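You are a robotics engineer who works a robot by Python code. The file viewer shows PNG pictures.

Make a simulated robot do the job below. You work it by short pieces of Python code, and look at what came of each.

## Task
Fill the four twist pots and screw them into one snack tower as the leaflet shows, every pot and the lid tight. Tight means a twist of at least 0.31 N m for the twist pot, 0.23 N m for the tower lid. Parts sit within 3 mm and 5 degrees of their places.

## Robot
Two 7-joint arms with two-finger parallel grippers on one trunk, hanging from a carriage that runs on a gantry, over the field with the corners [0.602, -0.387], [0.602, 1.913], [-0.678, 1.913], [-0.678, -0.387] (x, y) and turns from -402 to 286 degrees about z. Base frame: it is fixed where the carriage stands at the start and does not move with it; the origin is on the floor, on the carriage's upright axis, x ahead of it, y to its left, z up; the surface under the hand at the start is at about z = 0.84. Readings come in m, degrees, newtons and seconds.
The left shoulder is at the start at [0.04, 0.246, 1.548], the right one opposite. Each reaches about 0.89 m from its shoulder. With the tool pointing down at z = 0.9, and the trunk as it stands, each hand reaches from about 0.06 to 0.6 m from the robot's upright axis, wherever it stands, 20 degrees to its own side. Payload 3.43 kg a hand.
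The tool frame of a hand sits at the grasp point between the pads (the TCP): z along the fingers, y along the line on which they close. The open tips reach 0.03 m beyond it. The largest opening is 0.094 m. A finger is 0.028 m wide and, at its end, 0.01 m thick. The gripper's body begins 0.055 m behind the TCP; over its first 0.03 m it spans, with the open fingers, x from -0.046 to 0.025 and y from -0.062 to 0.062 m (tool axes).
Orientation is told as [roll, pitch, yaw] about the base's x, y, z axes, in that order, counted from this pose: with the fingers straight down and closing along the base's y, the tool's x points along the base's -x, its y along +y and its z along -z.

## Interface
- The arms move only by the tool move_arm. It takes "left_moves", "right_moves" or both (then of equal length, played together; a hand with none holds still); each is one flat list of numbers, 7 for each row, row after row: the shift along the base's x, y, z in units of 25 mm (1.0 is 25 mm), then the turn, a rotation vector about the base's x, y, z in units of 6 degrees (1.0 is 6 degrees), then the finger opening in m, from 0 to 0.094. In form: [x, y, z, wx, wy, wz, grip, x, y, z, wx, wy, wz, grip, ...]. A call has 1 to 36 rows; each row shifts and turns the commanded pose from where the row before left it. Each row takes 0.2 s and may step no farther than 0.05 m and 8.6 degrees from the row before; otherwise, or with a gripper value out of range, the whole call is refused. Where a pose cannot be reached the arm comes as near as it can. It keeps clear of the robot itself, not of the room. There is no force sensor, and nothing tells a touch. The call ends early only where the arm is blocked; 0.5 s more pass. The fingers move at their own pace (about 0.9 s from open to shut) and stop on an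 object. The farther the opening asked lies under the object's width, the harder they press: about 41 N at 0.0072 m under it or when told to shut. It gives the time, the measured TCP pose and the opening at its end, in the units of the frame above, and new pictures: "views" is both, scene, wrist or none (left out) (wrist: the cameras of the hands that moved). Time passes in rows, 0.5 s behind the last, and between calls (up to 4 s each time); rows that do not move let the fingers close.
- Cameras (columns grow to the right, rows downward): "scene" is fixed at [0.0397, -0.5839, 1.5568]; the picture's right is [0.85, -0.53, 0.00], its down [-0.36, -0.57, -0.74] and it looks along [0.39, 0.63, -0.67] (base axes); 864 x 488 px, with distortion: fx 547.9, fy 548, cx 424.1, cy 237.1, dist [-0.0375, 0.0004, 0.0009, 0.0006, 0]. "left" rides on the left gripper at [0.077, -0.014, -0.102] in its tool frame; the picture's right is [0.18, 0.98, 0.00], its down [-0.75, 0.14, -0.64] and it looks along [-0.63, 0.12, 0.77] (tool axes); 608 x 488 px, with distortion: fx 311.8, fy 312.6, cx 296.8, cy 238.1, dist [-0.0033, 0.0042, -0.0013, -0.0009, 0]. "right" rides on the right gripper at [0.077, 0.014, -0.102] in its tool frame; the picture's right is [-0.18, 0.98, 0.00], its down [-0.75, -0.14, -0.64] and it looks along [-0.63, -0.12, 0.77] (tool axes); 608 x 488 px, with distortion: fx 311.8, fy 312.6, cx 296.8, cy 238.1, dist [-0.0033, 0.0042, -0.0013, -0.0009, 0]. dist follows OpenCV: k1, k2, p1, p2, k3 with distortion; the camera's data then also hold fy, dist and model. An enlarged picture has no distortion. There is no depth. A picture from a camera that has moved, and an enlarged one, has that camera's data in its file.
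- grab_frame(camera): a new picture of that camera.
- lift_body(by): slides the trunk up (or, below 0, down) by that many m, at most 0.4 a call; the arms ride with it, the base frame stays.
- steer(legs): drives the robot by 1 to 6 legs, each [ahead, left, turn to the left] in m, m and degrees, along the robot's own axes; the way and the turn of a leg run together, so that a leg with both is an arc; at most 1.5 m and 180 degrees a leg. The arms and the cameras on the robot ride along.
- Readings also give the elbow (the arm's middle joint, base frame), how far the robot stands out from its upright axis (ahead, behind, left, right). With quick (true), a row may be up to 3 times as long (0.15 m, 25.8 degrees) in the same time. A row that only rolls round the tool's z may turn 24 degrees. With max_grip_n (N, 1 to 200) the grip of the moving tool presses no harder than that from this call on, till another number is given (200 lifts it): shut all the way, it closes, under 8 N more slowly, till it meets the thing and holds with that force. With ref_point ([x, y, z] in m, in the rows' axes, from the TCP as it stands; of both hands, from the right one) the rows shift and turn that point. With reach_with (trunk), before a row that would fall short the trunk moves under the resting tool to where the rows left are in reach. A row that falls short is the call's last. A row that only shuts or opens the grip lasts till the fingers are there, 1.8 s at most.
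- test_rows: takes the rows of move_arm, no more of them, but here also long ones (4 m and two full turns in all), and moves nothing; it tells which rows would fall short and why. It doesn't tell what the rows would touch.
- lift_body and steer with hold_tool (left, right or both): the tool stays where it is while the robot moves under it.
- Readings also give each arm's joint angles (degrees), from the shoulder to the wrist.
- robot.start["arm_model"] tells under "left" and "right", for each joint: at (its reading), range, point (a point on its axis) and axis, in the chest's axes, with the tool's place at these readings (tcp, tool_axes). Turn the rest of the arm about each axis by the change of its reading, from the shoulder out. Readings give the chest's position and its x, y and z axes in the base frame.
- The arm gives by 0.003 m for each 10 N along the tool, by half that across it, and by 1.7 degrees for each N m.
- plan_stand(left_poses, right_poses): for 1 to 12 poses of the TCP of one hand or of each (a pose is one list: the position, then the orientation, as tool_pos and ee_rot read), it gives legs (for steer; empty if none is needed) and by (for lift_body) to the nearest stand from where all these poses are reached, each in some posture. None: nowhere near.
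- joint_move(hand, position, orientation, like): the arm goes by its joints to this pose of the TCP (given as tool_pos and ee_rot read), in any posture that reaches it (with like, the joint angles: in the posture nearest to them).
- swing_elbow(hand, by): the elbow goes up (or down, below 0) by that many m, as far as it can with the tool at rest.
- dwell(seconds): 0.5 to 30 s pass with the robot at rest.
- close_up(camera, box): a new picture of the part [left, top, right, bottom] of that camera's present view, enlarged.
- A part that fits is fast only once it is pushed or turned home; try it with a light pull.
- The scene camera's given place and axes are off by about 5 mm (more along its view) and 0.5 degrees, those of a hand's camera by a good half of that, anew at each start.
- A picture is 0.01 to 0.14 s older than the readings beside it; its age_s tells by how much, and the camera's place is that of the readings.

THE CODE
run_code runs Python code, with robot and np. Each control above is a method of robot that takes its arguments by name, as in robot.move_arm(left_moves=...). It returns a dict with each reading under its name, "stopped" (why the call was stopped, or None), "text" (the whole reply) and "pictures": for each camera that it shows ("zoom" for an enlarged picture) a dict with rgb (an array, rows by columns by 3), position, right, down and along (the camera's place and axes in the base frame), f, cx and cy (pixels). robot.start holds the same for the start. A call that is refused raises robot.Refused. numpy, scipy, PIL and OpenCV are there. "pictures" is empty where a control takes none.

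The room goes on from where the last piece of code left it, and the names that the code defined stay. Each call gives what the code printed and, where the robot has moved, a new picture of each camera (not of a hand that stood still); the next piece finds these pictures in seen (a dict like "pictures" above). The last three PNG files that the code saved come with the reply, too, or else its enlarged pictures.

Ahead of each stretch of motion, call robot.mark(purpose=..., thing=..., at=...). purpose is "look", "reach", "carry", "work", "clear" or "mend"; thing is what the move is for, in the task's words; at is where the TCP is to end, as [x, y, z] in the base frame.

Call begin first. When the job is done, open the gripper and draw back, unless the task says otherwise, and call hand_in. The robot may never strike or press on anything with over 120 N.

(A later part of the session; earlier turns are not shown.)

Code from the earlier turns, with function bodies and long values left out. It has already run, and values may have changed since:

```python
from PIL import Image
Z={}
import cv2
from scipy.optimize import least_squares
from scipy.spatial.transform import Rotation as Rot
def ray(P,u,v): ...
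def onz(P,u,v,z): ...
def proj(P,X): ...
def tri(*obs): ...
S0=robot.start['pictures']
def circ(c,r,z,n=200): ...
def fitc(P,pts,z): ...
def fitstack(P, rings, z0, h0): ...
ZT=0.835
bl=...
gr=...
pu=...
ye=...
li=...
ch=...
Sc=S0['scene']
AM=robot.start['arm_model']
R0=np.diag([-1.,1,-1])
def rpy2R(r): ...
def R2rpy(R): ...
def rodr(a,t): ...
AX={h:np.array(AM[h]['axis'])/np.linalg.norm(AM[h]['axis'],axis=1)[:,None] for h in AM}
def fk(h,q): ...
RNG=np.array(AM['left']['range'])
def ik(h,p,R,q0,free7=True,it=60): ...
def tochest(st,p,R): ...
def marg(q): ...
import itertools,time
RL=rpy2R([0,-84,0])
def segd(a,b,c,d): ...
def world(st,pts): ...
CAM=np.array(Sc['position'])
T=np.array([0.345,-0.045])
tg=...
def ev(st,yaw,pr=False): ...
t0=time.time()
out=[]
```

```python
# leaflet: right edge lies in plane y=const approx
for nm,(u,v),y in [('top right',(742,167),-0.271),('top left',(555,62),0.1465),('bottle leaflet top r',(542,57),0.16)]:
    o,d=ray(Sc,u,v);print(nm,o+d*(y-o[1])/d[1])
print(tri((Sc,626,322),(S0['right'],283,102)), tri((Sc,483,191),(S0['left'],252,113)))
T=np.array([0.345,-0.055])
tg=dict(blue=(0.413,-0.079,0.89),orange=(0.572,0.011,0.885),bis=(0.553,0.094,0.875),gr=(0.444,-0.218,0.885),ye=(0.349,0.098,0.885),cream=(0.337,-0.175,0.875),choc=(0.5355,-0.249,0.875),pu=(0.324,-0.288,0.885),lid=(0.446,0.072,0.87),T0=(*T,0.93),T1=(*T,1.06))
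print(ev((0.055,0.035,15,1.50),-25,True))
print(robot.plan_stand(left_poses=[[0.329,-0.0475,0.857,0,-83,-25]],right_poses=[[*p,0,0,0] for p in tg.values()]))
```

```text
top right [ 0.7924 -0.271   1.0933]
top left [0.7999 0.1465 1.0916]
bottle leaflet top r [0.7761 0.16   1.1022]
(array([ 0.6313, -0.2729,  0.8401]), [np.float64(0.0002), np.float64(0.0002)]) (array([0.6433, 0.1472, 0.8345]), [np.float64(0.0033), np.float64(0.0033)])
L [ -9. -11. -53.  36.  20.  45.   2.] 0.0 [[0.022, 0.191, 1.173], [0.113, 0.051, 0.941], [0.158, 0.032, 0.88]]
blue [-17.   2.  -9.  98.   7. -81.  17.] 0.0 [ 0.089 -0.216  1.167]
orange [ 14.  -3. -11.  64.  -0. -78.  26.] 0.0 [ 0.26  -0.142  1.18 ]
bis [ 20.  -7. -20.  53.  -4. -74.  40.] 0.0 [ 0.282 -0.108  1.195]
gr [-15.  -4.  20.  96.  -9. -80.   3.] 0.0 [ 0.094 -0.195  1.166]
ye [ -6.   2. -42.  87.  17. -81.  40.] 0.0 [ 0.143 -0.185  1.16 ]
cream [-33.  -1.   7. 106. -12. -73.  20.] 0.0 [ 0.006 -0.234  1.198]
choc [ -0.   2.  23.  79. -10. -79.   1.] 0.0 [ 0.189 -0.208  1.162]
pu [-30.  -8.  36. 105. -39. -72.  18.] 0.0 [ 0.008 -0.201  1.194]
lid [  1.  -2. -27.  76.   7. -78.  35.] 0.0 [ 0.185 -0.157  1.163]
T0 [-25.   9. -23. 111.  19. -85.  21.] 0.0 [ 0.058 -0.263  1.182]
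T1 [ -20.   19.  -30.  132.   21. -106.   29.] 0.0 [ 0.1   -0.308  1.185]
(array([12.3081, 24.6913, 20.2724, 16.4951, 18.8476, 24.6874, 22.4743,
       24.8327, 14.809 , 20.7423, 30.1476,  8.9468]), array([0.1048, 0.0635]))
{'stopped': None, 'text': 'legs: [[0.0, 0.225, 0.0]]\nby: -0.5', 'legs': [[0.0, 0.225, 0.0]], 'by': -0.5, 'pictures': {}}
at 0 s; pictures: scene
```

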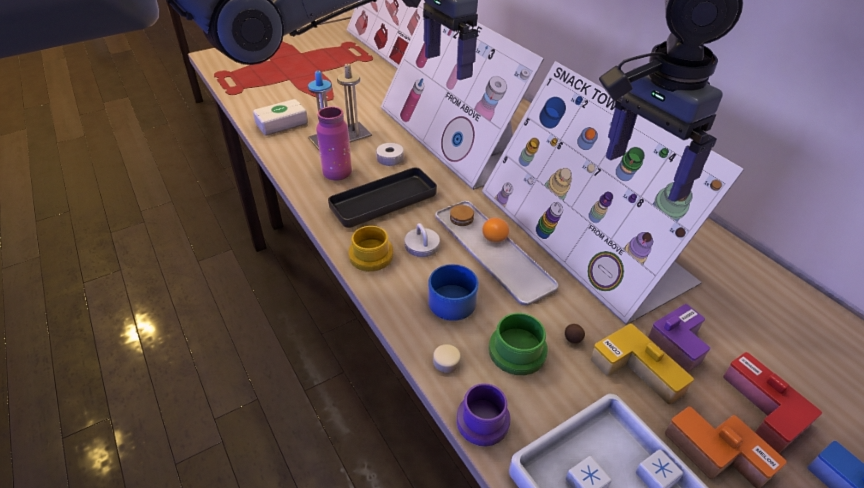

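```python
b=onz(Sc,338,171,ZT);print('bottle base',b)
o,d=ray(Sc,331,113);print('bottle top',o+d*(b[1]-o[1])/d[1])
b=onz(Sc,353,130,ZT);o,d=ray(Sc,348,66);print('stand',b,o+d*(b[1]-o[1])/d[1])
ST=(0.055,0.035,15,1.50)
qa=np.array(robot.start['right_joint angles'])
qb,e=ik('right',*tochest(ST,[0.413,-0.079,0.975],R0),[-17,2,-9,98,7,-81,17]);print(qb,e)
for s in np.linspace(0,1,9):
    t,R,pts,_=fk('right',qa+s*(qb-qa));W=world(ST,np.array([t,t+0.03*R[:,2],pts[3]]));print(round(s,2),W.round(3).tolist(),R2rpy(Rot.from_euler('z',15,degrees=True).as_matrix()@R).round(0))
```

```text
bottle base [0.4132 0.3802 0.835 ]
bottle top [0.4139 0.3802 0.9823]
stand [0.5208 0.5204 0.835 ] [0.5239 0.5204 1.0038]
[-17.4067   7.3397 -16.3681 112.9248  24.2619 -94.5696   8.6027] 3.596149045647494e-16
0.0 [[0.683, -0.05, 1.129], [0.683, -0.05, 1.099], [0.493, -0.246, 1.48]] [ 0.  0. 15.]
0.12 [[0.64, 0.065, 1.072], [0.643, 0.072, 1.043], [0.484, -0.232, 1.414]] [  8. -11.  34.]
0.25 [[0.594, 0.163, 1.056], [0.599, 0.177, 1.03], [0.461, -0.222, 1.35]] [ 12. -26.  43.]
0.38 [[0.563, 0.225, 1.068], [0.572, 0.242, 1.045], [0.424, -0.217, 1.29]] [ 14. -38.  43.]
0.5 [[0.556, 0.237, 1.084], [0.569, 0.255, 1.064], [0.374, -0.217, 1.239]] [ 14. -45.  35.]
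0.62 [[0.559, 0.199, 1.081], [0.574, 0.213, 1.06], [0.314, -0.22, 1.199]] [ 12. -43.  25.]
0.75 [[0.547, 0.121, 1.052], [0.562, 0.129, 1.028], [0.245, -0.227, 1.173]] [  7. -34.  16.]
0.88 [[0.5, 0.021, 1.009], [0.509, 0.024, 0.981], [0.172, -0.235, 1.163]] [  3. -18.   8.]
1.0 [[0.413, -0.079, 0.975], [0.413, -0.079, 0.945], [0.096, -0.244, 1.169]] [-0.  0. -0.]
at 0 s; pictures: none, as the robot has not moved
```

```python
def show(r):
    for k in ['stopped','time','left_tool_pos','left_ee_rot','left_opening','left_joint angles','right_tool_pos','right_ee_rot','right_opening','right_joint angles','robot x, y, heading','chest position']:
        if k in r: print(k,r[k])
robot.mark(purpose='reach',thing='blue twist pot',at=[0.413,-0.079,0.975])
r=robot.steer(legs=[[0.059,0.027,15]]);show(r)
r=robot.lift_body(by=-0.048);show(r);last=r
print(r['text'])
```

```text
stopped None
time 1.5
left_tool_pos [0.5571, 0.3698, 1.1548]
left_ee_rot [-0.1, 0.0, 15.0]
left_opening 0.0942
left_joint angles [27.8, -6.9, 5.5, 80.1, -26.9, -109.4, 23.9]
right_tool_pos [0.682, -0.0523, 1.1756]
right_ee_rot [0.0, -0.1, 14.9]
right_opening 0.094
right_joint angles [88.1, 29.1, -107.5, 68.5, -72.2, 5.1, 130.5]
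robot x, y, heading [0.0531, 0.037, 15.0]
chest position [0.0541, 0.0347, 1.5478]
stopped None
time 2.7
left_tool_pos [0.5571, 0.3705, 1.1065]
left_ee_rot [-0.1, 0.0, 15.0]
left_opening 0.0942
left_joint angles [27.8, -6.9, 5.7, 79.8, -27.5, -109.2, 24.3]
right_tool_pos [0.6823, -0.0512, 1.1292]
right_ee_rot [0.0, -0.1, 14.9]
right_opening 0.094
right_joint angles [87.9, 29.1, -107.4, 68.4, -72.1, 4.9, 130.4]
robot x, y, heading [0.0533, 0.0372, 15.0]
chest position [0.0545, 0.0342, 1.5006]
time: 2.7
left_tool_pos: [0.5571, 0.3705, 1.1065]
left_ee_rot: [-0.1, 0.0, 15.0]
left_opening: 0.0942
left_joint angles: [27.8, -6.9, 5.7, 79.8, -27.5, -109.2, 24.3]
left_elbow: [0.2209, 0.2946, 1.2193]
right_tool_pos: [0.6823, -0.0512, 1.1292]
right_ee_rot: [0.0, -0.1, 14.9]
right_opening: 0.094
right_joint angles: [87.9, 29.1, -107.4, 68.4, -72.1, 4.9, 130.4]
right_elbow: [0.4914, -0.2457, 1.4814]
trunk travel left (down, up): [-0.733, 0.048]
robot x, y, heading: [0.0533, 0.0372, 15.0]
stands out: [0.639, 0.094, 0.31, 0.465]
chest position: [0.0545, 0.0342, 1.5006]
chest axes: [[0.9662, 0.2578, -0.0001], [-0.2578, 0.9662, 0.0], [0.0001, 0.0, 1.0]]
at 3 s; pictures: scene, right, left
```

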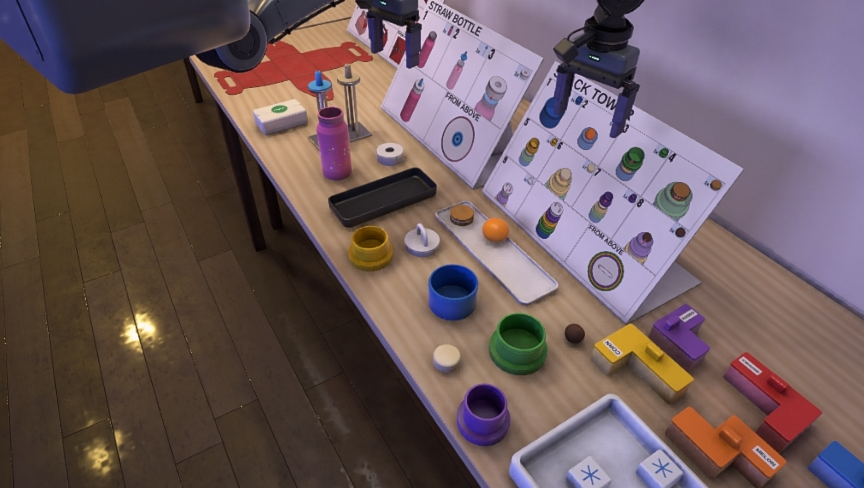

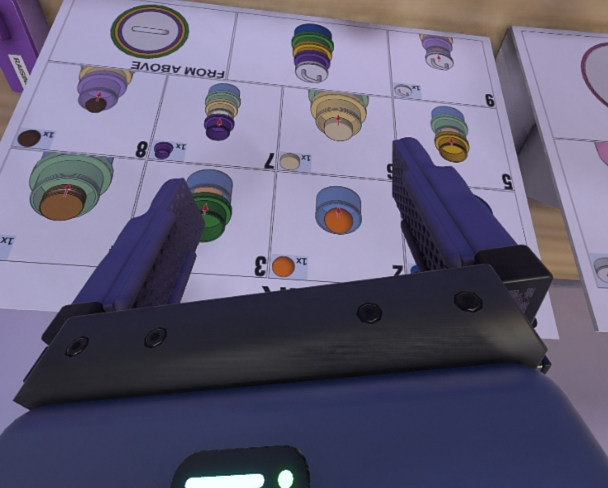

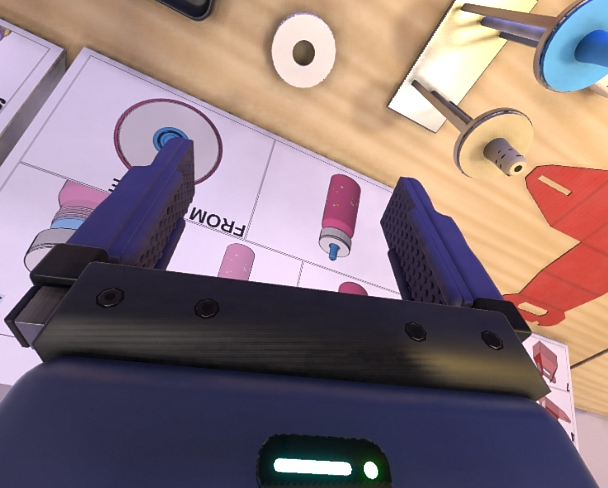

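```python
from scipy.ndimage import uniform_filter1d
CMD={'left':np.array([0.5570,0.3700,1.1067,0,0,15,0.094]),'right':np.array([0.6822,-0.0517,1.1284,0,0,15,0.094])}
LOG=[]
def curve(start,wps,vmax=0.04,wmax=8.2,blend=0.25,n=None,ease=True):
    """states [x,y,z,roll,pitch,yaw,grip]; returns list of states, one per row"""
    W=np.array([start]+list(wps),float)
    def cost(a,b):
        ang=np.linalg.norm(b[3:6]-a[3:6])
        return max(np.linalg.norm(b[:3]-a[:3])/vmax,ang/wmax,1e-6)
    # round the corners with quadratic blends
    P=[W[0]]
    for i in range(1,len(W)-1):
        a=W[i]+blend*(W[i-1]-W[i])*min(1,2*cost(W[i],W[i+1])/cost(W[i-1],W[i]));b=W[i]+blend*(W[i+1]-W[i])*min(1,2*cost(W[i-1],W[i])/cost(W[i],W[i+1]))
        P+=[P[-1]+(a-P[-1])*s for s in np.linspace(0,1,12)[1:]]
        P+=[(1-s)**2*a+2*s*(1-s)*W[i]+s*s*b for s in np.linspace(0,1,12)[1:]]
    p0=P[-1];P+=[p0+(W[-1]-p0)*s for s in np.linspace(0,1,12)[1:]]
    P=np.array(P);c=np.r_[0,np.cumsum([cost(a,b) for a,b in zip(P[:-1],P[1:])])]
    def wts(n):
        w=np.ones(n)
        if ease and n>=3:w[0]=0.6;w[-1]=0.45
        if ease and n>=6:w[-2]=0.8
        return w
    if n is None:
        n=1
        while wts(n).sum()<c[-1]-1e-9:n+=1
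    s=np.cumsum(wts(n));s=s/s[-1]*c[-1]
    return [np.array([np.interp(x,c,P[:,k]) for k in range(7)]) for x in s]
def torows(start,states):
    rows=[];a=np.array(start,float)
    for b in states:
        dR=Rot.from_matrix(rpy2R(b[3:6])@rpy2R(a[3:6]).T).as_rotvec(degrees=True)
        rows+=[*((b[:3]-a[:3])/0.025),*(dR/6),float(np.clip(b[6],0,0.094))];a=b
    return [float(x) for x in rows]
def pack(L,R):
    n=max(len(L or []),len(R or []));kw={}
    for h,s in(('left',L),('right',R)):
        if s: kw[h+'_moves']=torows(CMD[h],list(s)+[s[-1]]*(n-len(s)))
    return kw
def go(L=None,R=None,**k):
    global last
    r=robot.move_arm(**pack(L,R),**k);last=r
    if r['stopped']: print('STOPPED',r['text'])
    for h,s in(('left',L),('right',R)):
        if s: CMD[h]=np.array(s[-1],float)
    for h in('left','right'):
        if h+'_tool_pos' in r:
            d=(np.array(r[h+'_tool_pos'])-CMD[h][:3])*1000
            dr=Rot.from_matrix(rpy2R(r[h+'_ee_rot'])@rpy2R(CMD[h][3:6]).T).as_rotvec(degrees=True)
            print(h,'cmd',CMD[h].round(4).tolist(),'err mm',d.round(1),'deg',dr.round(2),'open',r[h+'_opening'],'q',r[h+'_joint angles'])
    print('t',r['time'],'chest',r['chest position'])
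    LOG.append(dict(r=r,cmd={h:CMD[h].copy() for h in CMD}))
    return r
def st(p,yaw,g,pitch=0,roll=0): return np.array([*p,roll,pitch,yaw,g],float)
LY,LP=-25,-83
zL=rpy2R([0,LP,LY])[:,2]
HOLD=np.r_[T,0.855]-0.018*zL;PRE=HOLD-0.10*zL;print(HOLD,PRE)
Lp=curve(CMD['left'],[st((0.33,0.16,1.09),-10,0.094,-45),st((0.243,0.01,0.99),LY,0.094,-78),st(PRE,LY,0.094,LP)],vmax=0.045)
Rp=curve(CMD['right'],[st((0.47,-0.075,1.04),15,0.094),st((0.413,-0.079,0.965),15,0.094)],n=len(Lp))
print(len(Lp));print(robot.test_rows(**pack(Lp,Rp))['text'])
```

```text
[ 0.3288 -0.0474  0.8572] [ 0.2389 -0.0055  0.8694]
15
every row is in reach
at 3 s; pictures: scene
```

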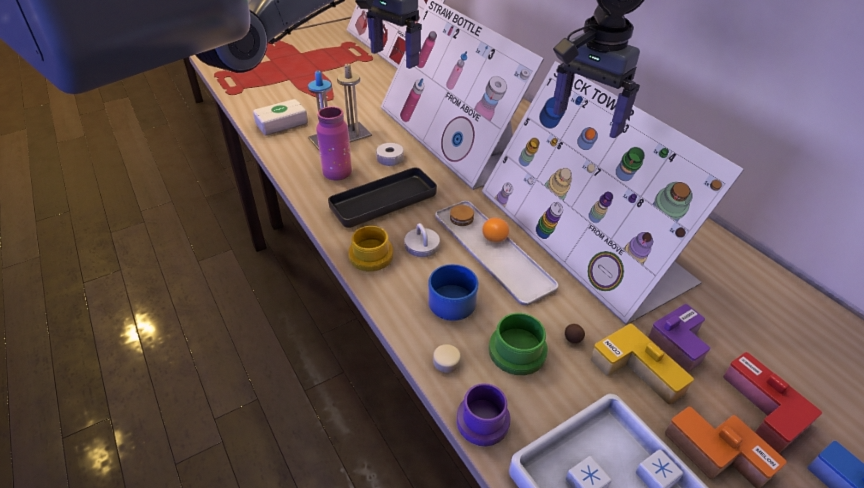

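```python
robot.mark(purpose='reach',thing='blue twist pot',at=[0.413,-0.079,0.965])
r=go(Lp,Rp,views='both');print(r['right_elbow'],r['left_elbow']);P1=r['pictures']
```

```text
left cmd [0.2389, -0.0055, 0.8694, 0.0, -83.0, -25.0, 0.094] err mm [-0.3  0.9 -0.2] deg [ 0.13 -0.17  0.09] open 0.0942 q [-5.6, -1.6, -99.7, 34.9, 68.9, 21.8, 45.1]
right cmd [0.413, -0.079, 0.965, 0.0, 0.0, 15.0, 0.094] err mm [ 0.1 -1.5 -0.7] deg [ 0.03 -0.1  -0.1 ] open 0.094 q [66.5, 41.6, -114.9, 108.6, -55.5, -28.9, 152.0]
t 7.1 chest [0.0555, 0.0337, 1.4991]
[0.445, -0.3287, 1.3789] [0.0054, 0.2297, 1.1641]
at 7 s; pictures: scene, right, left
```

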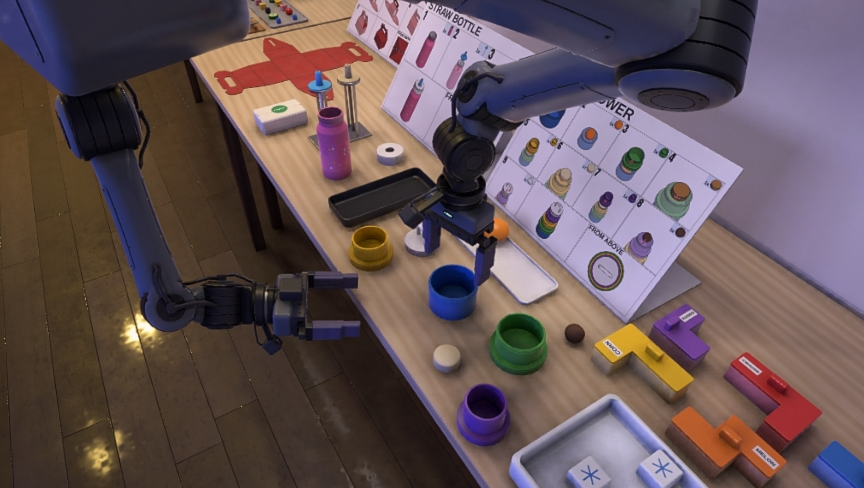

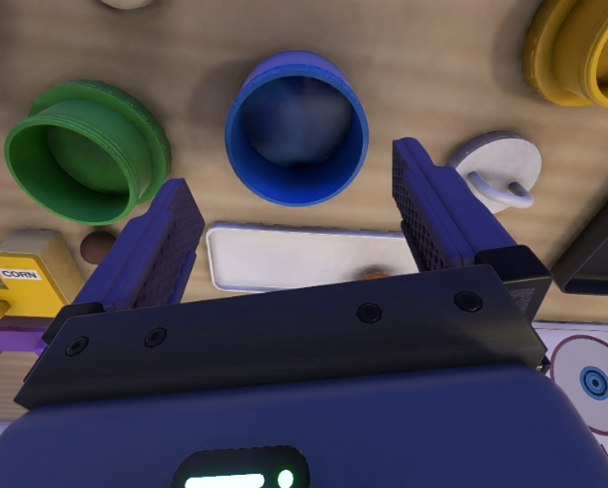

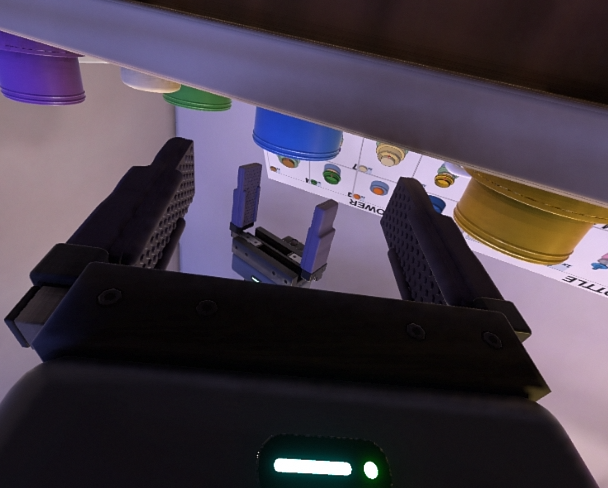

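```python
from scipy.ndimage import map_coordinates,gaussian_filter
def zoom(cam,box): return robot.close_up(camera=cam,box=[int(b) for b in box])['pictures']['zoom']
def edgepts(P,c,r,z,win=8,arcs=None,n=120,sig=1.0,pol=None):
    im=gaussian_filter(P['rgb'].astype(float),(sig,sig,0));H,W=im.shape[:2]
    a=proj(P,circ(c,r,z,n));b=proj(P,circ(c,r+0.0005,z,n));out=[]
    tang=np.roll(a,-1,0)-np.roll(a,1,0);nr=np.stack([tang[:,1],-tang[:,0]],1);nr/=np.linalg.norm(nr,axis=1)[:,None]
    nr*=np.sign(((b-a)*nr).sum(1))[:,None]
    s=np.arange(-win,win+0.01,0.25)
    for i in range(n):
        ang=360*i/n
        if arcs and not any((ang-lo)%360<=(hi-lo) for lo,hi in arcs):continue
        p=a[i]+s[:,None]*nr[i]
        if p.min()<1 or p[:,0].max()>W-2 or p[:,1].max()>H-2:continue
        v=np.stack([map_coordinates(im[...,k],[p[:,1],p[:,0]],order=1) for k in range(3)],1)
        g=np.gradient(v,axis=0)
        m=np.linalg.norm(g,axis=1) if pol is None else g@np.array(pol,float)
        j=m.argmax()
        if 0<j<len(s)-1 and m[j]>0.3:out.append(p[j])
    return np.array(out)
def rfit(P,pts,z,r=None):
    X=np.array([onz(P,u,v,z) for u,v in pts])[:,:2];c,r0,_=fitc(P,pts,z)
    f=lambda x:(np.linalg.norm(X-x[:2],axis=1)-(x[2] if r is None else r))*1000
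    s=least_squares(f,[*c,r0],loss='cauchy',f_scale=0.15,x_scale=0.001)
    return s.x[:2],(s.x[2] if r is None else r),np.abs(s.fun)<0.4
def track(P,c,r,z,wins=(14,6,3),fixr=False,**k):
    for w in wins:
        pts=edgepts(P,c,r,z,win=w,**k);c,r,ok=rfit(P,pts,z,r if fixr else None)
    return c,r,pts[ok],len(pts)
def draw(P,circs=(),pts=(),fn='o.png',scale=1):
    im=cv2.resize(np.ascontiguousarray(P['rgb']),None,fx=scale,fy=scale,interpolation=cv2.INTER_CUBIC)
    for c,r,z in circs:
        for u,v in proj(P,circ(c,r,z,90)):cv2.circle(im,(int(round((u+.5)*scale-.5)),int(round((v+.5)*scale-.5))),1,(255,255,255),-1)
    for u,v in pts:cv2.circle(im,(int(round((u+.5)*scale-.5)),int(round((v+.5)*scale-.5))),1,(255,0,0),-1)
    Image.fromarray(im).save(fn)
Z['r_bl']=zoom('right',[200,40,400,215]);Z['r_gr']=zoom('right',[0,70,190,230]);Z['r_li']=zoom('right',[430,115,560,220])
Z['l_bl']=zoom('left',[230,90,370,200]);Z['l_ye']=zoom('left',[440,150,608,285]);Z['l_pu']=zoom('left',[0,20,240,150])
Z['s_lf']=zoom('scene',[270,255,420,350]);Z['s_rf']=zoom('scene',[390,200,550,300])
for n,P,c in[('r_bl',Z['r_bl'],(0.413,-0.079))]:
    c0,r0,_=fitc(P1['right'],[(226,135),(297,64),(368,135),(297,206)],0.887);print(c0,r0)
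    c,r_,pts,n_=track(P,c0,r0-0.003,0.887,wins=(6,4,3),pol=(1,1,0));print(c,r_,len(pts),n_)
    draw(P,[(c,r_,0.887)],pts,'o1.png')
Image.fromarray(Z['l_bl']['rgb']).save('o2.png');Image.fromarray(Z['l_ye']['rgb']).save('o3.png')
```

```text
[ 0.4127 -0.0805] 0.04305884530699484
[ 0.4142 -0.0807] 0.03993861630683472 120 120
at 7 s; pictures: o1.png, o2.png, o3.png
```

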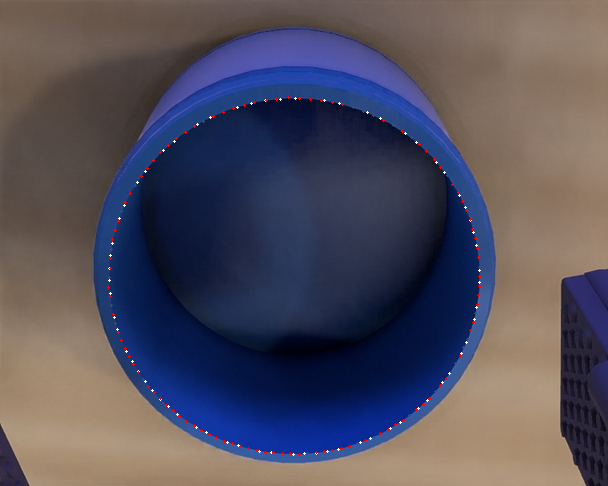

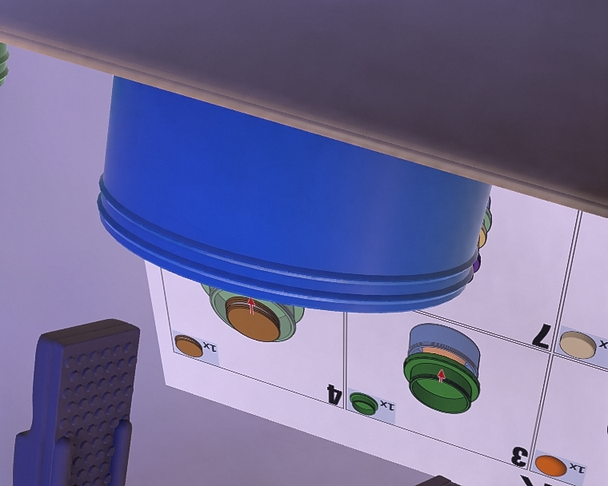

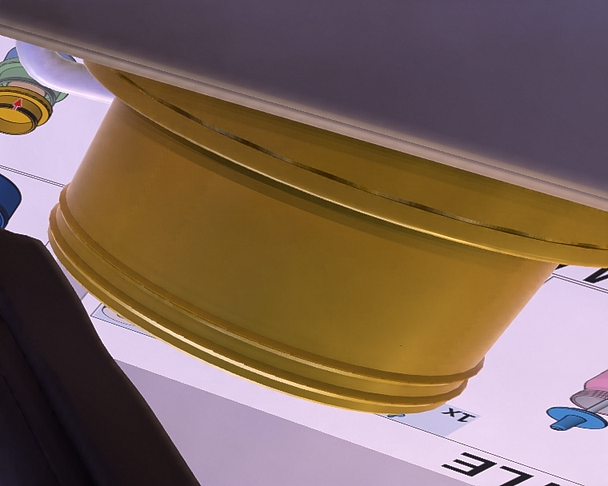

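```python
def tips(pos,rpy,op):
    R=rpy2R(rpy);return {(sx,sy):np.array(pos)+R@[0.014*sx,op/2*sy,0.03] for sx in(-1,1) for sy in(-1,1)}
Z['r_f1']=zoom('right',[150,160,230,240]);Z['r_f2']=zoom('right',[370,125,450,215])
Z['l_f1']=zoom('left',[145,125,225,215]);Z['l_f2']=zoom('left',[360,165,440,245]);Z['l_rf']=zoom('left',[220,150,350,260])
def mont(names,fn,marks):
    ims=[]
    for n in names:
        im=np.ascontiguousarray(Z[n]['rgb']).copy();im=(255*(im/255.)**0.7).astype(np.uint8)
        for k,X in marks(n).items():
            u,v=proj(Z[n],X)[0];cv2.circle(im,(int(u),int(v)),2,(255,0,0),-1)
            if 0<u<im.shape[1] and 0<v<im.shape[0]:print(n,k,round(u,1),round(v,1))
        ims.append(im)
    Image.fromarray(np.hstack(ims)).save(fn)
TR=tips(r['right_tool_pos'],r['right_ee_rot'],0.094);TL=tips(r['left_tool_pos'],r['left_ee_rot'],0.094)
mont(['r_f1','r_f2'],'o1.png',lambda n:TR);mont(['l_f1','l_f2','l_rf'],'o2.png',lambda n:TR if n=='l_rf' else TL);mont(['s_lf','s_rf'],'o3.png',lambda n:TL if n=='s_lf' else TR)
```

```text
r_f1 (-1, -1) 458.5 385.4
r_f1 (1, -1) 334.3 105.2
r_f2 (-1, 1) 220.3 382.5
r_f2 (1, 1) 225.0 94.8
l_f1 (-1, -1) 380.4 371.5
l_f1 (1, -1) 375.6 79.9
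l_f2 (-1, 1) 179.6 344.6
l_f2 (1, 1) 306.0 62.4
l_rf (-1, -1) 205.7 66.8
l_rf (-1, 1) 506.3 213.8
l_rf (1, -1) 125.6 85.8
l_rf (1, 1) 435.4 245.7
s_lf (-1, -1) 509.3 322.9
s_lf (-1, 1) 498.6 104.1
s_lf (1, -1) 505.6 379.9
s_lf (1, 1) 495.4 161.2
s_rf (-1, -1) 496.0 348.4
s_rf (-1, 1) 280.8 213.7
s_rf (1, -1) 441.2 394.6
s_rf (1, 1) 225.3 255.2
at 7 s; pictures: o1.png, o2.png, o3.png
```

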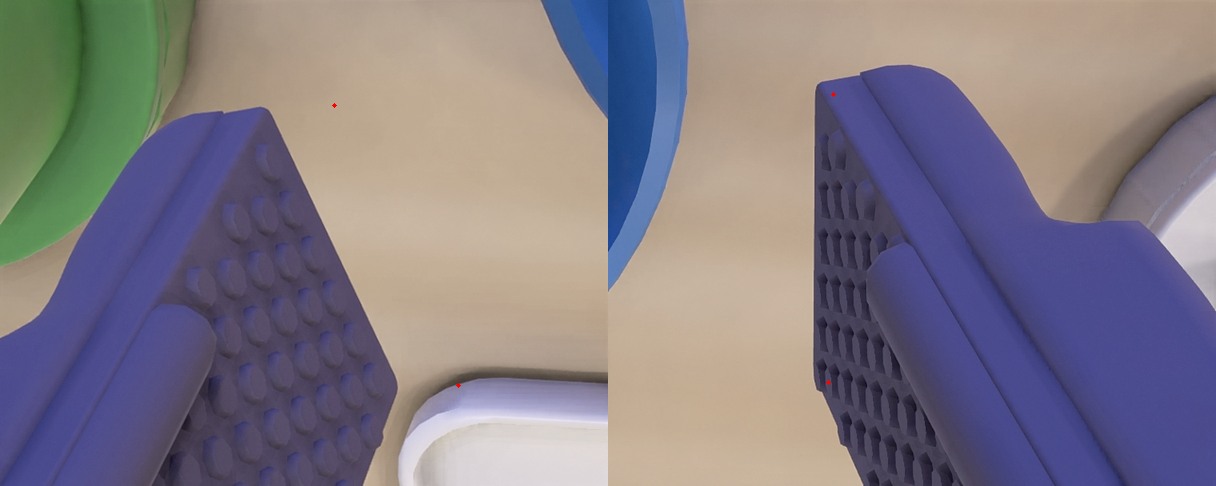

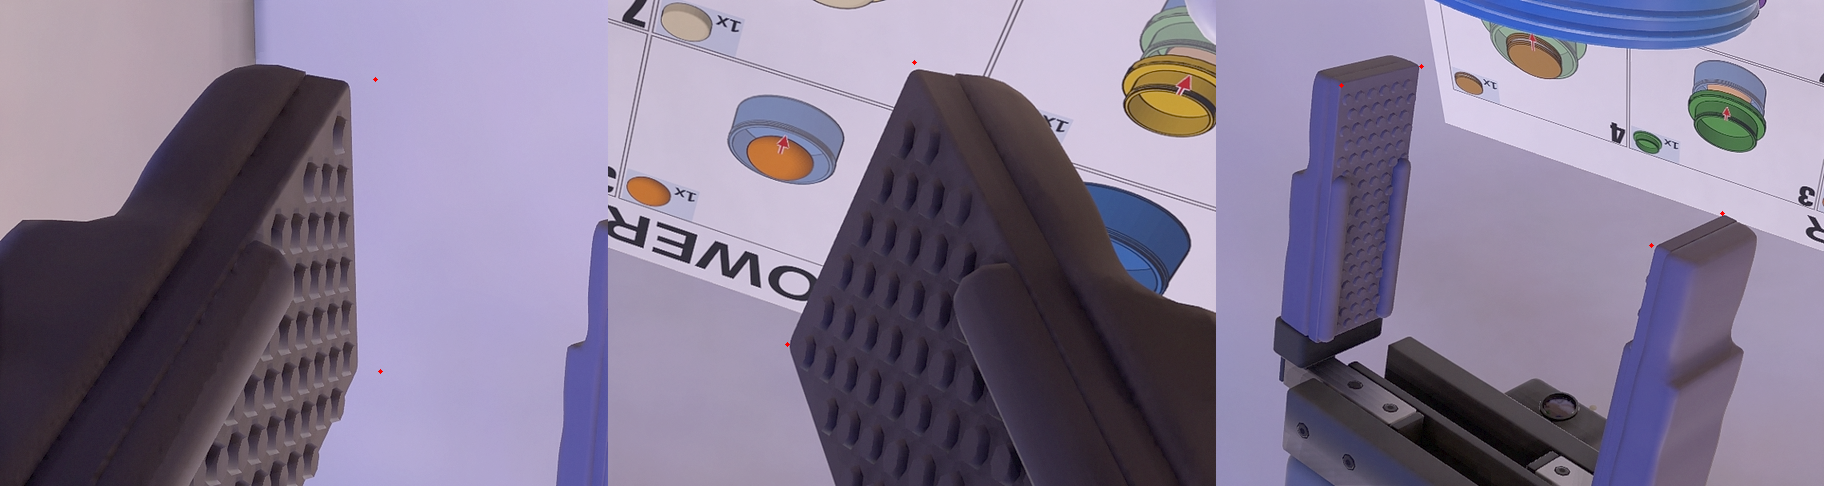

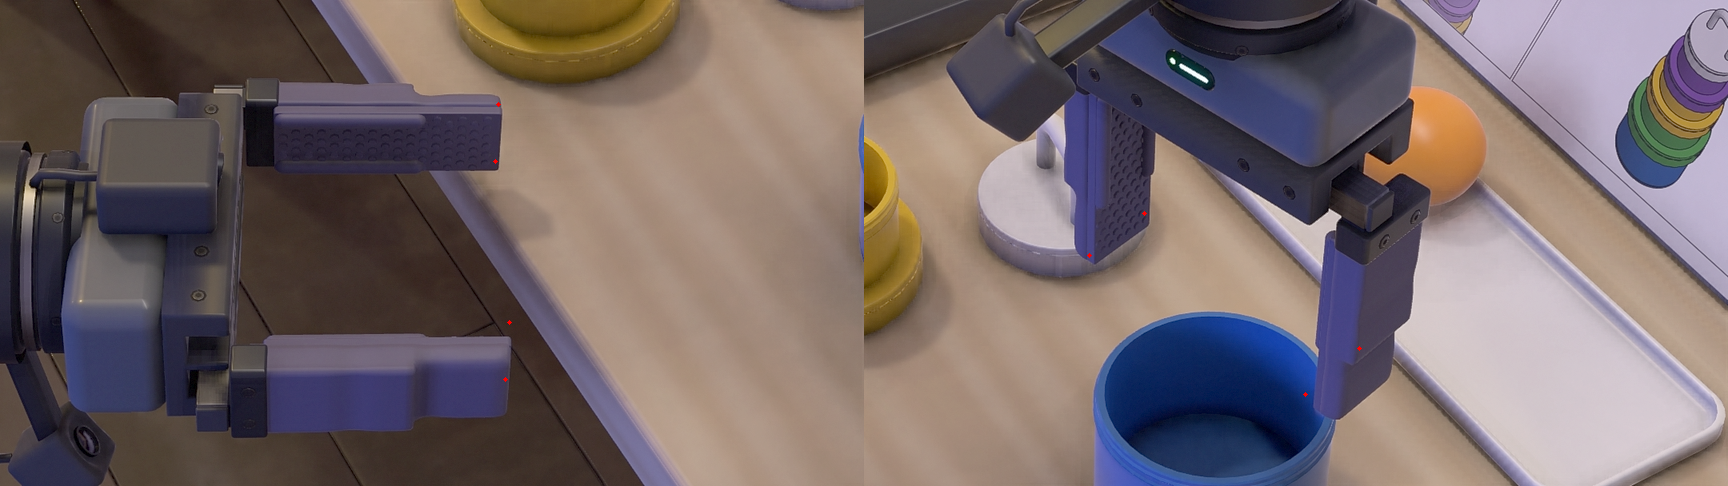

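```python
def toolpose(r,h): return np.array(r[h+'_tool_pos'],float),rpy2R(r[h+'_ee_rot'])
STOP={'0':robot.start,'1':r}
# observations: (picture, camera, stop, kind, key, pixels)
OB=[]
def addtip(n,cam,stop,hand,d):
    for k,uv in d.items():OB.append((Z[n],cam,stop,'tip',(hand,k),np.array([uv],float)))
addtip('r_f1','right','1','right',{(1,-1):(264,106),(-1,-1):(399,386)});addtip('r_f2','right','1','right',{(1,1):(208,82),(-1,1):(207,388)})
addtip('l_f1','left','1','left',{(1,-1):(350,82),(-1,-1):(358,373)});addtip('l_f2','left','1','left',{(1,1):(308,69),(-1,1):(182,345)})
addtip('l_rf','left','1','right',{(-1,-1):(204,66),(1,-1):(126,84),(-1,1):(511,215),(1,1):(441,246)})
addtip('s_lf','scene','1','left',{(-1,1):(502,106),(1,1):(499,169),(-1,-1):(511,337)})
addtip('s_rf','scene','1','right',{(1,1):(232,264),(-1,1):(285,223),(1,-1):(451,411)})
addtip('rf','scene','0','right',{(1,1):(188,288),(1,-1):(419,440)});addtip('lf','scene','0','left',{(1,1):(258,318),(-1,1):(325,301),(1,-1):(413,425)})
def addring(P,cam,stop,key,pts,m=16):
    pts=np.array(pts,float);OB.append((P,cam,stop,'ring',key,pts[np.unique(np.linspace(0,len(pts)-1,m).astype(int))]))
ims=[]
def auto(n,cam,stop,obj,c,ri,z,pol=(1,1,1),wins=(6,4,3),cobj=None,**k):
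    c,r_,pts,n_=track(Z[n],c,ri,z,wins=wins,pol=pol,**k);print(n,obj,c,round(r_,4),len(pts),n_)
    addring(Z[n],cam,stop,(cobj or obj,obj+'_ri',obj+'_h'),pts);draw(Z[n],[],pts,'t.png');ims.append(np.array(Image.open('t.png').resize((608,int(608*Z[n]['rgb'].shape[0]/Z[n]['rgb'].shape[1])))))
auto('a','scene','0','bl',bl[0][:2],0.0375,bl[0][4]);auto('b','scene','0','gr',gr[0][:2],0.0333,gr[0][4]);auto('c','scene','0','pu',pu[0][:2],0.0253,pu[0][4]);auto('d','scene','0','ye',ye[0][:2],0.0294,ye[0][4])
auto('r_bl','right','1','bl',(0.4142,-0.0807),0.0399,0.887)
c0,r0,_=fitc(P1['right'],[(10,150),(40,125),(80,130),(120,165),(130,195),(100,220),(50,207)],0.885)
auto('r_gr','right','1','gr',c0,r0,0.885,wins=(12,5,3))
Image.fromarray(np.vstack([np.hstack(ims[:2]),np.hstack(ims[2:4]),np.hstack(ims[4:6])])).save('o1.png')
Image.fromarray(np.hstack([Z['r_li']['rgb'],Z['l_pu']['rgb']])).save('o2.png')
```

```text
a bl [ 0.4138 -0.0783] 0.038 120 120
b gr [ 0.4443 -0.2184] 0.0339 120 120
c pu [ 0.3245 -0.2878] 0.026 120 120
d ye [0.3492 0.0991] 0.03 118 120
r_bl bl [ 0.4142 -0.0807] 0.0399 120 120
r_gr gr [ 0.4474 -0.226 ] 0.0355 120 120
at 7 s; pictures: t.png, o1.png, o2.png
```

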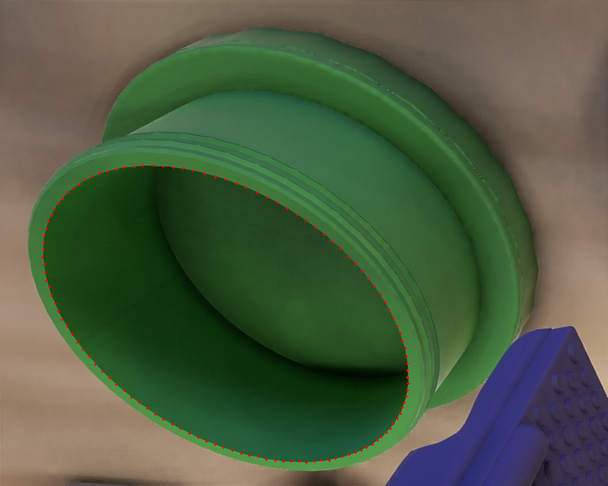

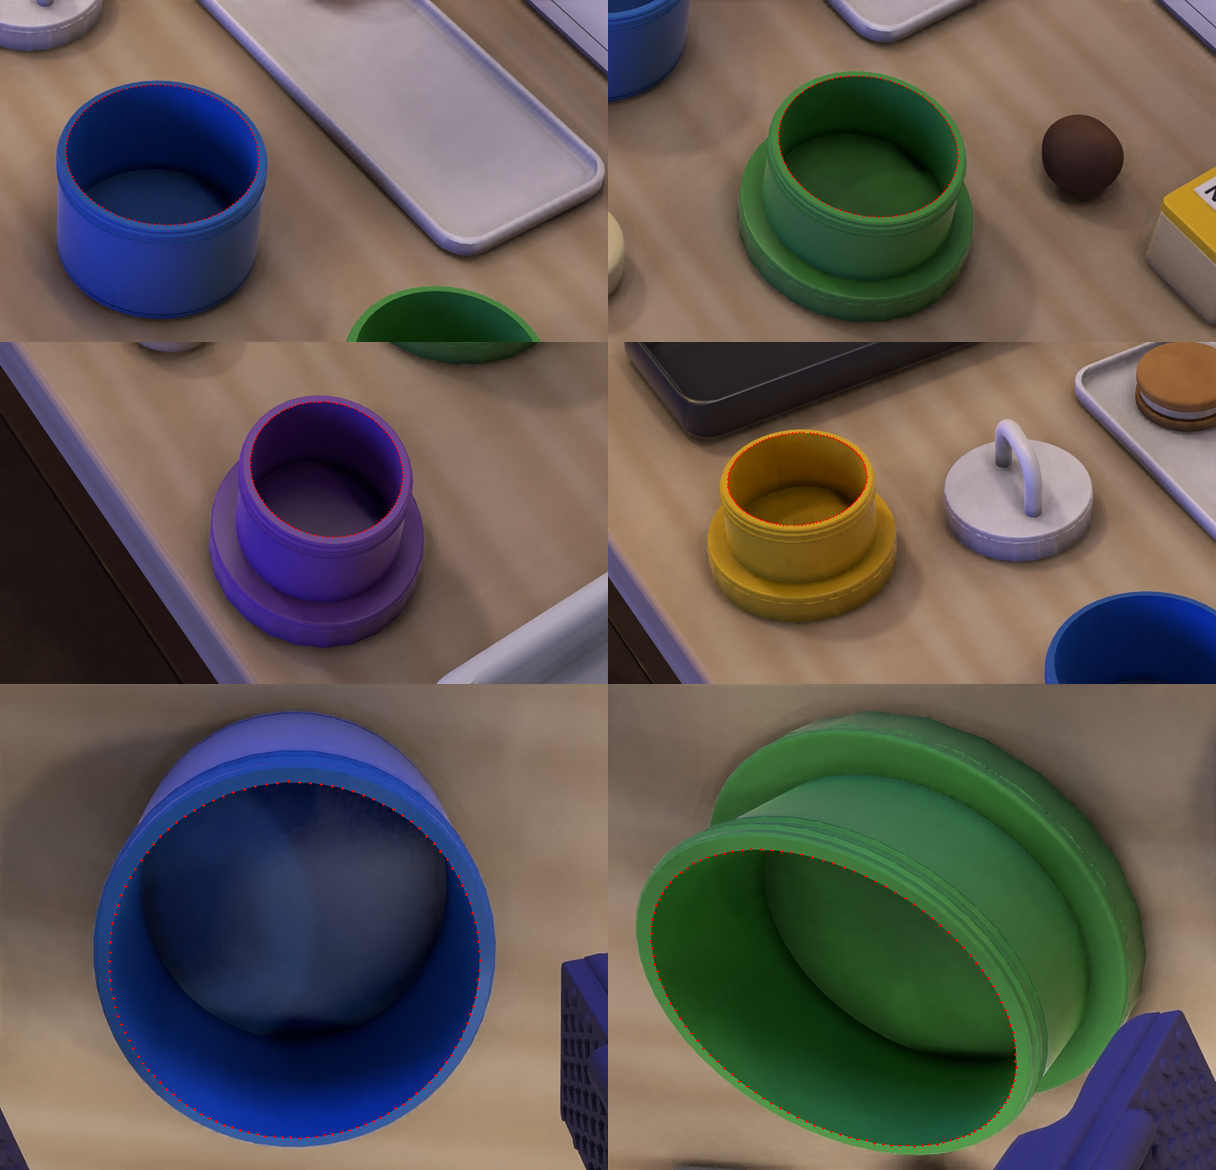

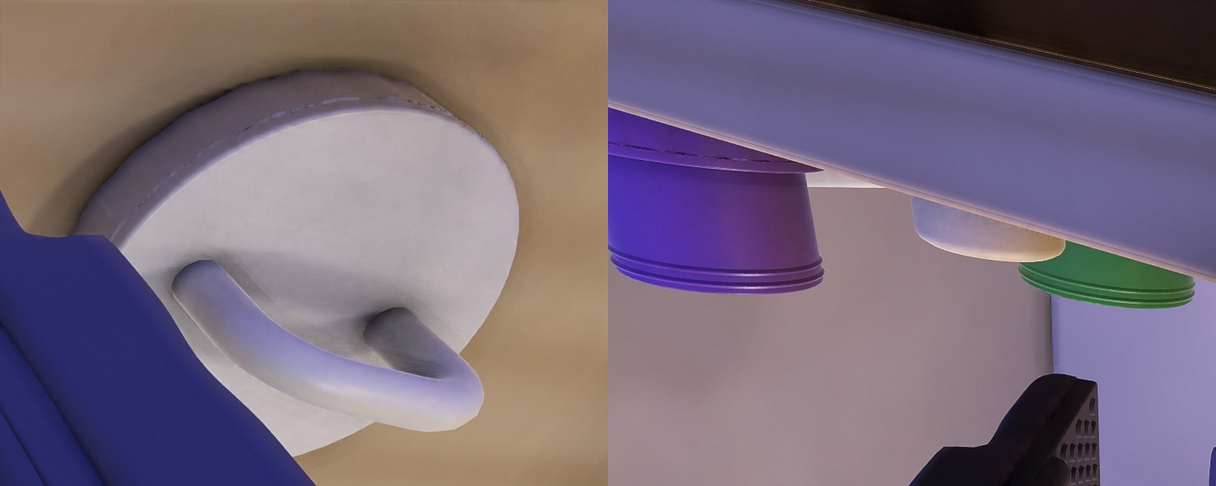

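```python
def R_(n,cam,stop,key,pts): addring(Z[n],cam,stop,key,pts)
R_('a','scene','0',('bl','bl_rb','zero'),[(84,368),(110,408),(160,440),(223,453),(290,443),(340,409),(364,370)])
R_('b','scene','0',('gr','gr_rs','zero'),[(187,335),(215,387),(270,432),(365,457),(440,441),(490,400),(513,355)])
R_('c','scene','0',('pu','pu_rs','zero'),[(300,305),(330,368),(390,417),(465,434),(530,415),(580,368),(599,320)])
R_('d','scene','0',('ye','ye_rs','zero'),[(146,322),(170,362),(220,389),(275,397),(340,385),(390,352),(408,318)])
R_('d','scene','0',('li','li_rs','zero'),[(481,255),(500,284),(540,306),(582,312),(630,303),(670,279),(687,247)])
R_('d','scene','0',('li','li_rt','li_h'),[(478,210),(495,170),(540,145),(610,140),(660,160),(689,208),(665,251),(625,271),(582,276),(530,266),(492,241)])
R_('r_li','right','1',('li','li_rt','li_h'),[(125,247),(200,170),(280,125),(370,108),(450,120),(500,160),(519,220),(503,290),(470,343),(320,448)])
R_('r_li','right','1',('li','li_rs','zero'),[(85,210),(140,143),(230,90),(310,69)])
R_('r_bl','right','1',('bl','bl_rb','zero'),[(170,88),(200,61),(250,36),(298,28),(350,38),(400,68),(428,102)])
R_('r_gr','right','1',('gr','gr_rs','zero'),[(200,38),(262,28),(330,40),(420,85),(480,145),(525,220),(539,270)])
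R_('l_bl','left','1',('bl','bl_ro','bl_h'),[(130,250),(180,276),(250,298),(330,311),(390,312),(440,305)])
R_('l_ye','left','1',('ye','ye_ro','ye_h'),[(90,297),(150,340),(230,380),(310,404),(380,413),(430,408)])
R_('l_pu','left','1',('pu','pu_ro','pu_h'),[(30,281),(70,289),(120,294),(170,293),(200,287)])
R_('l_pu','left','1',('gr','gr_ro','gr_h'),[(430,289),(470,301),(510,307),(550,308),(575,305)])
R_('l_pu','left','1',('ch','ch_r','ch_h'),[(320,247),(350,256),(390,261),(420,262),(445,257)])
R_('f','scene','0',('ch','ch_rb','zero'),[(262,310),(280,345),(312,364),(346,371),(385,362),(418,338),(431,310)])
R_('f','scene','0',('ch','ch_r','ch_h'),[(261,250),(280,213),(345,189),(410,212),(433,250)])
PAR=dict(zt=(0.838,0.01),g=(0.048,0.002),w=(0.014,0.0007),tz=(0.03,0.0005))
for n,c in dict(bl=bl,gr=gr,pu=pu,ye=ye,li=li,ch=ch).items():PAR[n+'_x']=(c[0][0],0.05);PAR[n+'_y']=(c[0][1],0.05)
for k,v in dict(bl_ri=.038,gr_ri=.034,ye_ri=.03,pu_ri=.026,bl_rb=.041,gr_rs=.0455,ye_rs=.0415,pu_rs=.0375,li_rs=.0335,li_rt=.033,ch_r=.02,ch_rb=.02,bl_h=.052,gr_h=.05,ye_h=.046,pu_h=.052,li_h=.014,ch_h=.02).items():PAR[k]=(v,0.01)
for cam,s in dict(scene=(0.005,0.5),left=(0.0025,0.28),right=(0.0025,0.28)).items():
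    for i in range(3):PAR[f'{cam}_t{i}']=(0,s[0]);PAR[f'{cam}_r{i}']=(0,np.radians(s[1]))
def addstop(s,r,hands=('left','right')):
    STOP[s]=r
    for h in hands:
        for i in range(3):PAR[f'{s}{h}_t{i}']=(0,0.0006);PAR[f'{s}{h}_r{i}']=(0,np.radians(0.08))
addstop('0',robot.start);addstop('1',STOP['1'])
def vec(V,p): return np.array([V.get(f'{p}{i}',0.) for i in range(3)])
def corr(P,cam,V=None,stop=None,r=None):
    V=V or SOL;Q=dict(P);C=np.array([P['right'],P['down'],P['along']]).T;pos=np.array(P['position'],float)
    C=C@Rot.from_rotvec(vec(V,cam+'_r')).as_matrix();pos=pos+C@vec(V,cam+'_t')
    if cam!='scene' and stop is not None:
        p,_=toolpose(STOP[stop],cam);dR=Rot.from_rotvec(vec(V,f'{stop}{cam}_r')).as_matrix()
        pos=p+vec(V,f'{stop}{cam}_t')+dR@(pos-p);C=dR@C
    Q.update(position=pos,right=C[:,0],down=C[:,1],along=C[:,2]);return Q
def truepose(stop,h,V=None):
    V=V or SOL;p,R=toolpose(STOP[stop],h);return p+vec(V,f'{stop}{h}_t'),Rot.from_rotvec(vec(V,f'{stop}{h}_r')).as_matrix()@R
def resid(V):
    out=[]
    for P,cam,stop,kind,key,uv in OB:
        Q=corr(P,cam,V,stop)
        if kind=='tip':
            h,(sx,sy)=key;p,R=truepose(stop,h,V);X=p+R@[V['w']*sx,(V['g']-0.047+STOP[stop][h+'_opening']/2)*sy,V['tz']]
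            out.append((proj(Q,X)-uv)[0]/Q['f']*np.linalg.norm(X-Q['position'])/0.0004)
        else:
            o,rk,hk=key;rr=V[rk] if rk in V else V[rk[:-1]+'i']+0.0026
            z=V['zt']+(0 if hk=='zero' else V[hk])+V.get(o+'_z',0);c=(V[o+'_x'],V[o+'_y'])
            a=proj(Q,circ(c,rr,z,180));j=np.linalg.norm(a[None]-uv[:,None],axis=2).argmin(1)
            t=a[(j+1)%180]-a[j-1];t/=np.linalg.norm(t,axis=1)[:,None];d=uv-a[j]
            sg=0.00012 if rk.endswith('ri') else 0.0005
            out.append((d[:,0]*t[:,1]-d[:,1]*t[:,0])/Q['f']*np.linalg.norm(np.r_[c,z]-Q['position'])/sg)
    return out
SOL={}
def solve(pr=True):
    global SOL,SD
    K=list(PAR);m=np.array([PAR[k][0] for k in K]);s=np.array([PAR[k][1] for k in K])
    x0=np.array([(SOL.get(k,PAR[k][0])-PAR[k][0])/PAR[k][1] for k in K])
    f=lambda x:np.r_[np.concatenate(resid(dict(zip(K,m+s*x)))),x]
    o=least_squares(f,x0,max_nfev=8,diff_step=None)
    SOL=dict(zip(K,m+s*o.x));SD=dict(zip(K,s*np.sqrt(np.diag(np.linalg.inv(o.jac.T@o.jac)))))
    print('cost',o.cost,len(o.fun))
    if pr:print({k:(round(float(SOL[k]),4),round(float(SD[k]),4)) for k in K if not k[0].isdigit()})
solve()
print([(o[4],round(float(np.abs(e).max()),1)) for o,e in zip(OB,resid(SOL)) if np.abs(e).max()>2])
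```

```text
cost 65.76023028280059 331
{'zt': (0.841, 0.0006), 'g': (0.0481, 0.0001), 'w': (0.014, 0.0001), 'tz': (0.0299, 0.0004), 'bl_x': (0.412, 0.0004), 'bl_y': (-0.0769, 0.0004), 'gr_x': (0.4439, 0.0005), 'gr_y': (-0.2155, 0.0004), 'pu_x': (0.3251, 0.0006), 'pu_y': (-0.2858, 0.0005), 'ye_x': (0.3463, 0.0004), 'ye_y': (0.0989, 0.0006), 'li_x': (0.4435, 0.0005), 'li_y': (0.0746, 0.0007), 'ch_x': (0.3362, 0.0006), 'ch_y': (-0.1749, 0.0006), 'bl_ri': (0.0379, 0.0001), 'gr_ri': (0.0339, 0.0001), 'ye_ri': (0.0299, 0.0001), 'pu_ri': (0.0259, 0.0001), 'bl_rb': (0.0407, 0.0002), 'gr_rs': (0.0457, 0.0002), 'ye_rs': (0.0417, 0.0003), 'pu_rs': (0.0379, 0.0002), 'li_rs': (0.0336, 0.0004), 'li_rt': (0.0331, 0.0002), 'ch_r': (0.0202, 0.0003), 'ch_rb': (0.0199, 0.0003), 'bl_h': (0.0521, 0.0003), 'gr_h': (0.0491, 0.0003), 'ye_h': (0.0458, 0.0004), 'pu_h': (0.0506, 0.0005), 'li_h': (0.0143, 0.0005), 'ch_h': (0.0184, 0.0004), 'scene_t0': (0.0001, 0.0015), 'scene_r0': (0.0085, 0.0012), 'scene_t1': (0.0039, 0.0012), 'scene_r1': (-0.0031, 0.0015), 'scene_t2': (0.0013, 0.0015), 'scene_r2': (-0.0103, 0.0011), 'left_t0': (0.001, 0.0005), 'left_r0': (-0.001, 0.0023), 'left_t1': (-0.0004, 0.0005), 'left_r1': (-0.0009, 0.0026), 'left_t2': (0.0001, 0.0006), 'left_r2': (0.0012, 0.0018), 'right_t0': (0.0033, 0.0003), 'right_r0': (0.0019, 0.002), 'right_t1': (-0.0002, 0.0004), 'right_r1': (0.0002, 0.0018), 'right_t2': (0.0035, 0.0005), 'right_r2': (0.0007, 0.0015)}
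[(('left', (-1, 1)), 3.7), (('right', (1, -1)), 2.2), (('gr', 'gr_rs', 'zero'), 2.2)]
at 7 s; pictures: none, as the robot has not moved
```

```python
ZT=SOL['zt']
def grip(h,g):
    s=CMD[h].copy();s[6]=g;return s
Rp=curve(CMD['right'],[st((0.412,-0.077,0.898),15,0.094)],vmax=0.03)
g=Rp[-1].copy();g[6]=0.0;Rp.append(g)
robot.mark(purpose='reach',thing='blue twist pot',at=[0.412,-0.077,0.898])
r=go(R=Rp,max_grip_n=15,views='both')
```

```text
left cmd [0.2389, -0.0055, 0.8694, 0.0, -83.0, -25.0, 0.094] err mm [ 0.2  0.6 -0.3] deg [ 0.23 -0.11  0.08] open 0.0942 q [-5.4, -1.2, -100.1, 35.8, 68.8, 21.1, 44.7]
right cmd [0.412, -0.077, 0.898, 0.0, 0.0, 15.0, 0.0] err mm [0.1 0.3 0. ] deg [0. 0. 0.] open 0.0816 q [60.2, 36.8, -117.0, 97.1, -46.6, -28.4, 144.9]
t 10.2 chest [0.0547, 0.0336, 1.4985]
at 10 s; pictures: scene, right
```

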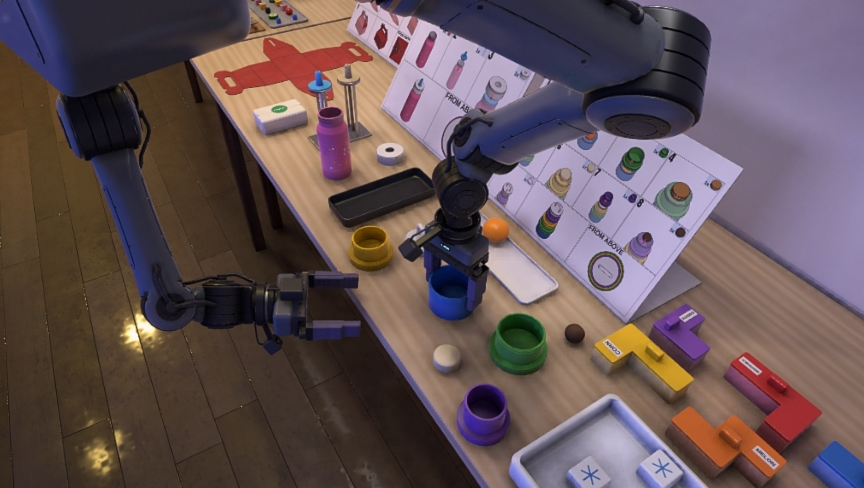

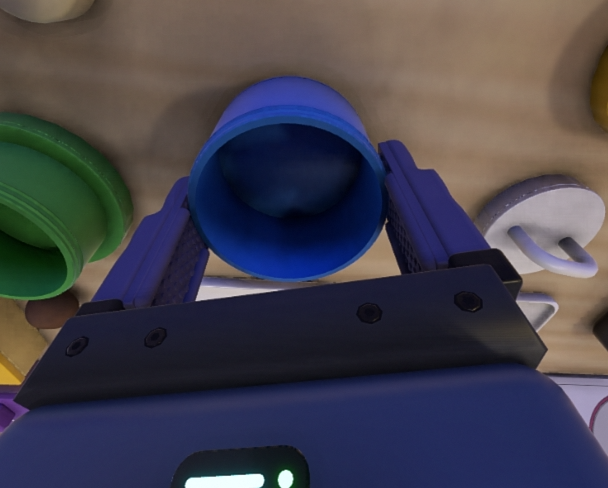

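```python
def rimfree(Q,c,ri,z,wins=(8,4,3),pol=(1,1,1),**k):
    """inner rim with known radius; solves x,y,z"""
    c,r_,pts,n_=track(Q,c,ri,z,wins=wins,pol=pol,**k)
    z2=Q['position'][2]-(Q['position'][2]-z)*ri/r_
    c2,r2,_=rfit(Q,pts,z2)
    return np.r_[c2,z2],np.r_[c,r_],pts,n_
def intool(X,r,h='right'):
    p,R=toolpose(r,h);return R.T@(np.array(X)-p)
Z['r2']=zoom('right',[180,95,400,290]);Q=corr(Z['r2'],'right')
X,cr,pts,n_=rimfree(Q,(0.412,-0.077),0.038,0.893);print(X,cr,len(pts),n_,'in tool',intool(X,r))
addstop('2',r,('right',));PAR['bl2_x']=(0.412,0.01);PAR['bl2_y']=(-0.077,0.01);addring(Z['r2'],'right','2',('bl2','bl_ri','bl_h'),pts)
Rp=curve(CMD['right'],[st((0.408,-0.0757,0.916),17,0.0),st((0.349,-0.0563,0.916),28,0.0),st((*T,0.898),30,0.0)],vmax=0.022,blend=0.5)
print(len(Rp))
robot.mark(purpose='carry',thing='blue twist pot',at=[*T,0.898])
r=go(R=Rp,views='both')
Z['r3']=zoom('right',[180,95,400,290]);Q=corr(Z['r3'],'right')
X,cr,pts,n_=rimfree(Q,T,0.038,0.893);print(X,cr,len(pts),n_,'in tool',intool(X,r))
```

```text
[ 0.4107 -0.0773  0.8929] [ 0.4106 -0.0773  0.038 ] 97 97 in tool [ 0.0015 -0.0002  0.0051]
6
left cmd [0.2389, -0.0055, 0.8694, 0.0, -83.0, -25.0, 0.094] err mm [ 0.2  0.6 -0.3] deg [ 0.24 -0.12  0.18] open 0.0942 q [-5.5, -1.6, -99.8, 34.9, 68.8, 21.6, 44.9]
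right cmd [0.345, -0.055, 0.898, 0.0, 0.0, 30.0, 0.0] err mm [ 0.6 -1.1  1.4] deg [ 0.04  0.14 -0.2 ] open 0.0815 q [58.4, 32.4, -120.7, 103.0, -46.4, -35.7, 138.8]
t 12.0 chest [0.054, 0.0341, 1.5002]
[ 0.3439 -0.0555  0.895 ] [ 0.3452 -0.055   0.0387] 59 68 in tool [0.0012 0.0014 0.0044]
at 12 s; pictures: scene, right, 046_zoom.png, 048_zoom.png
```

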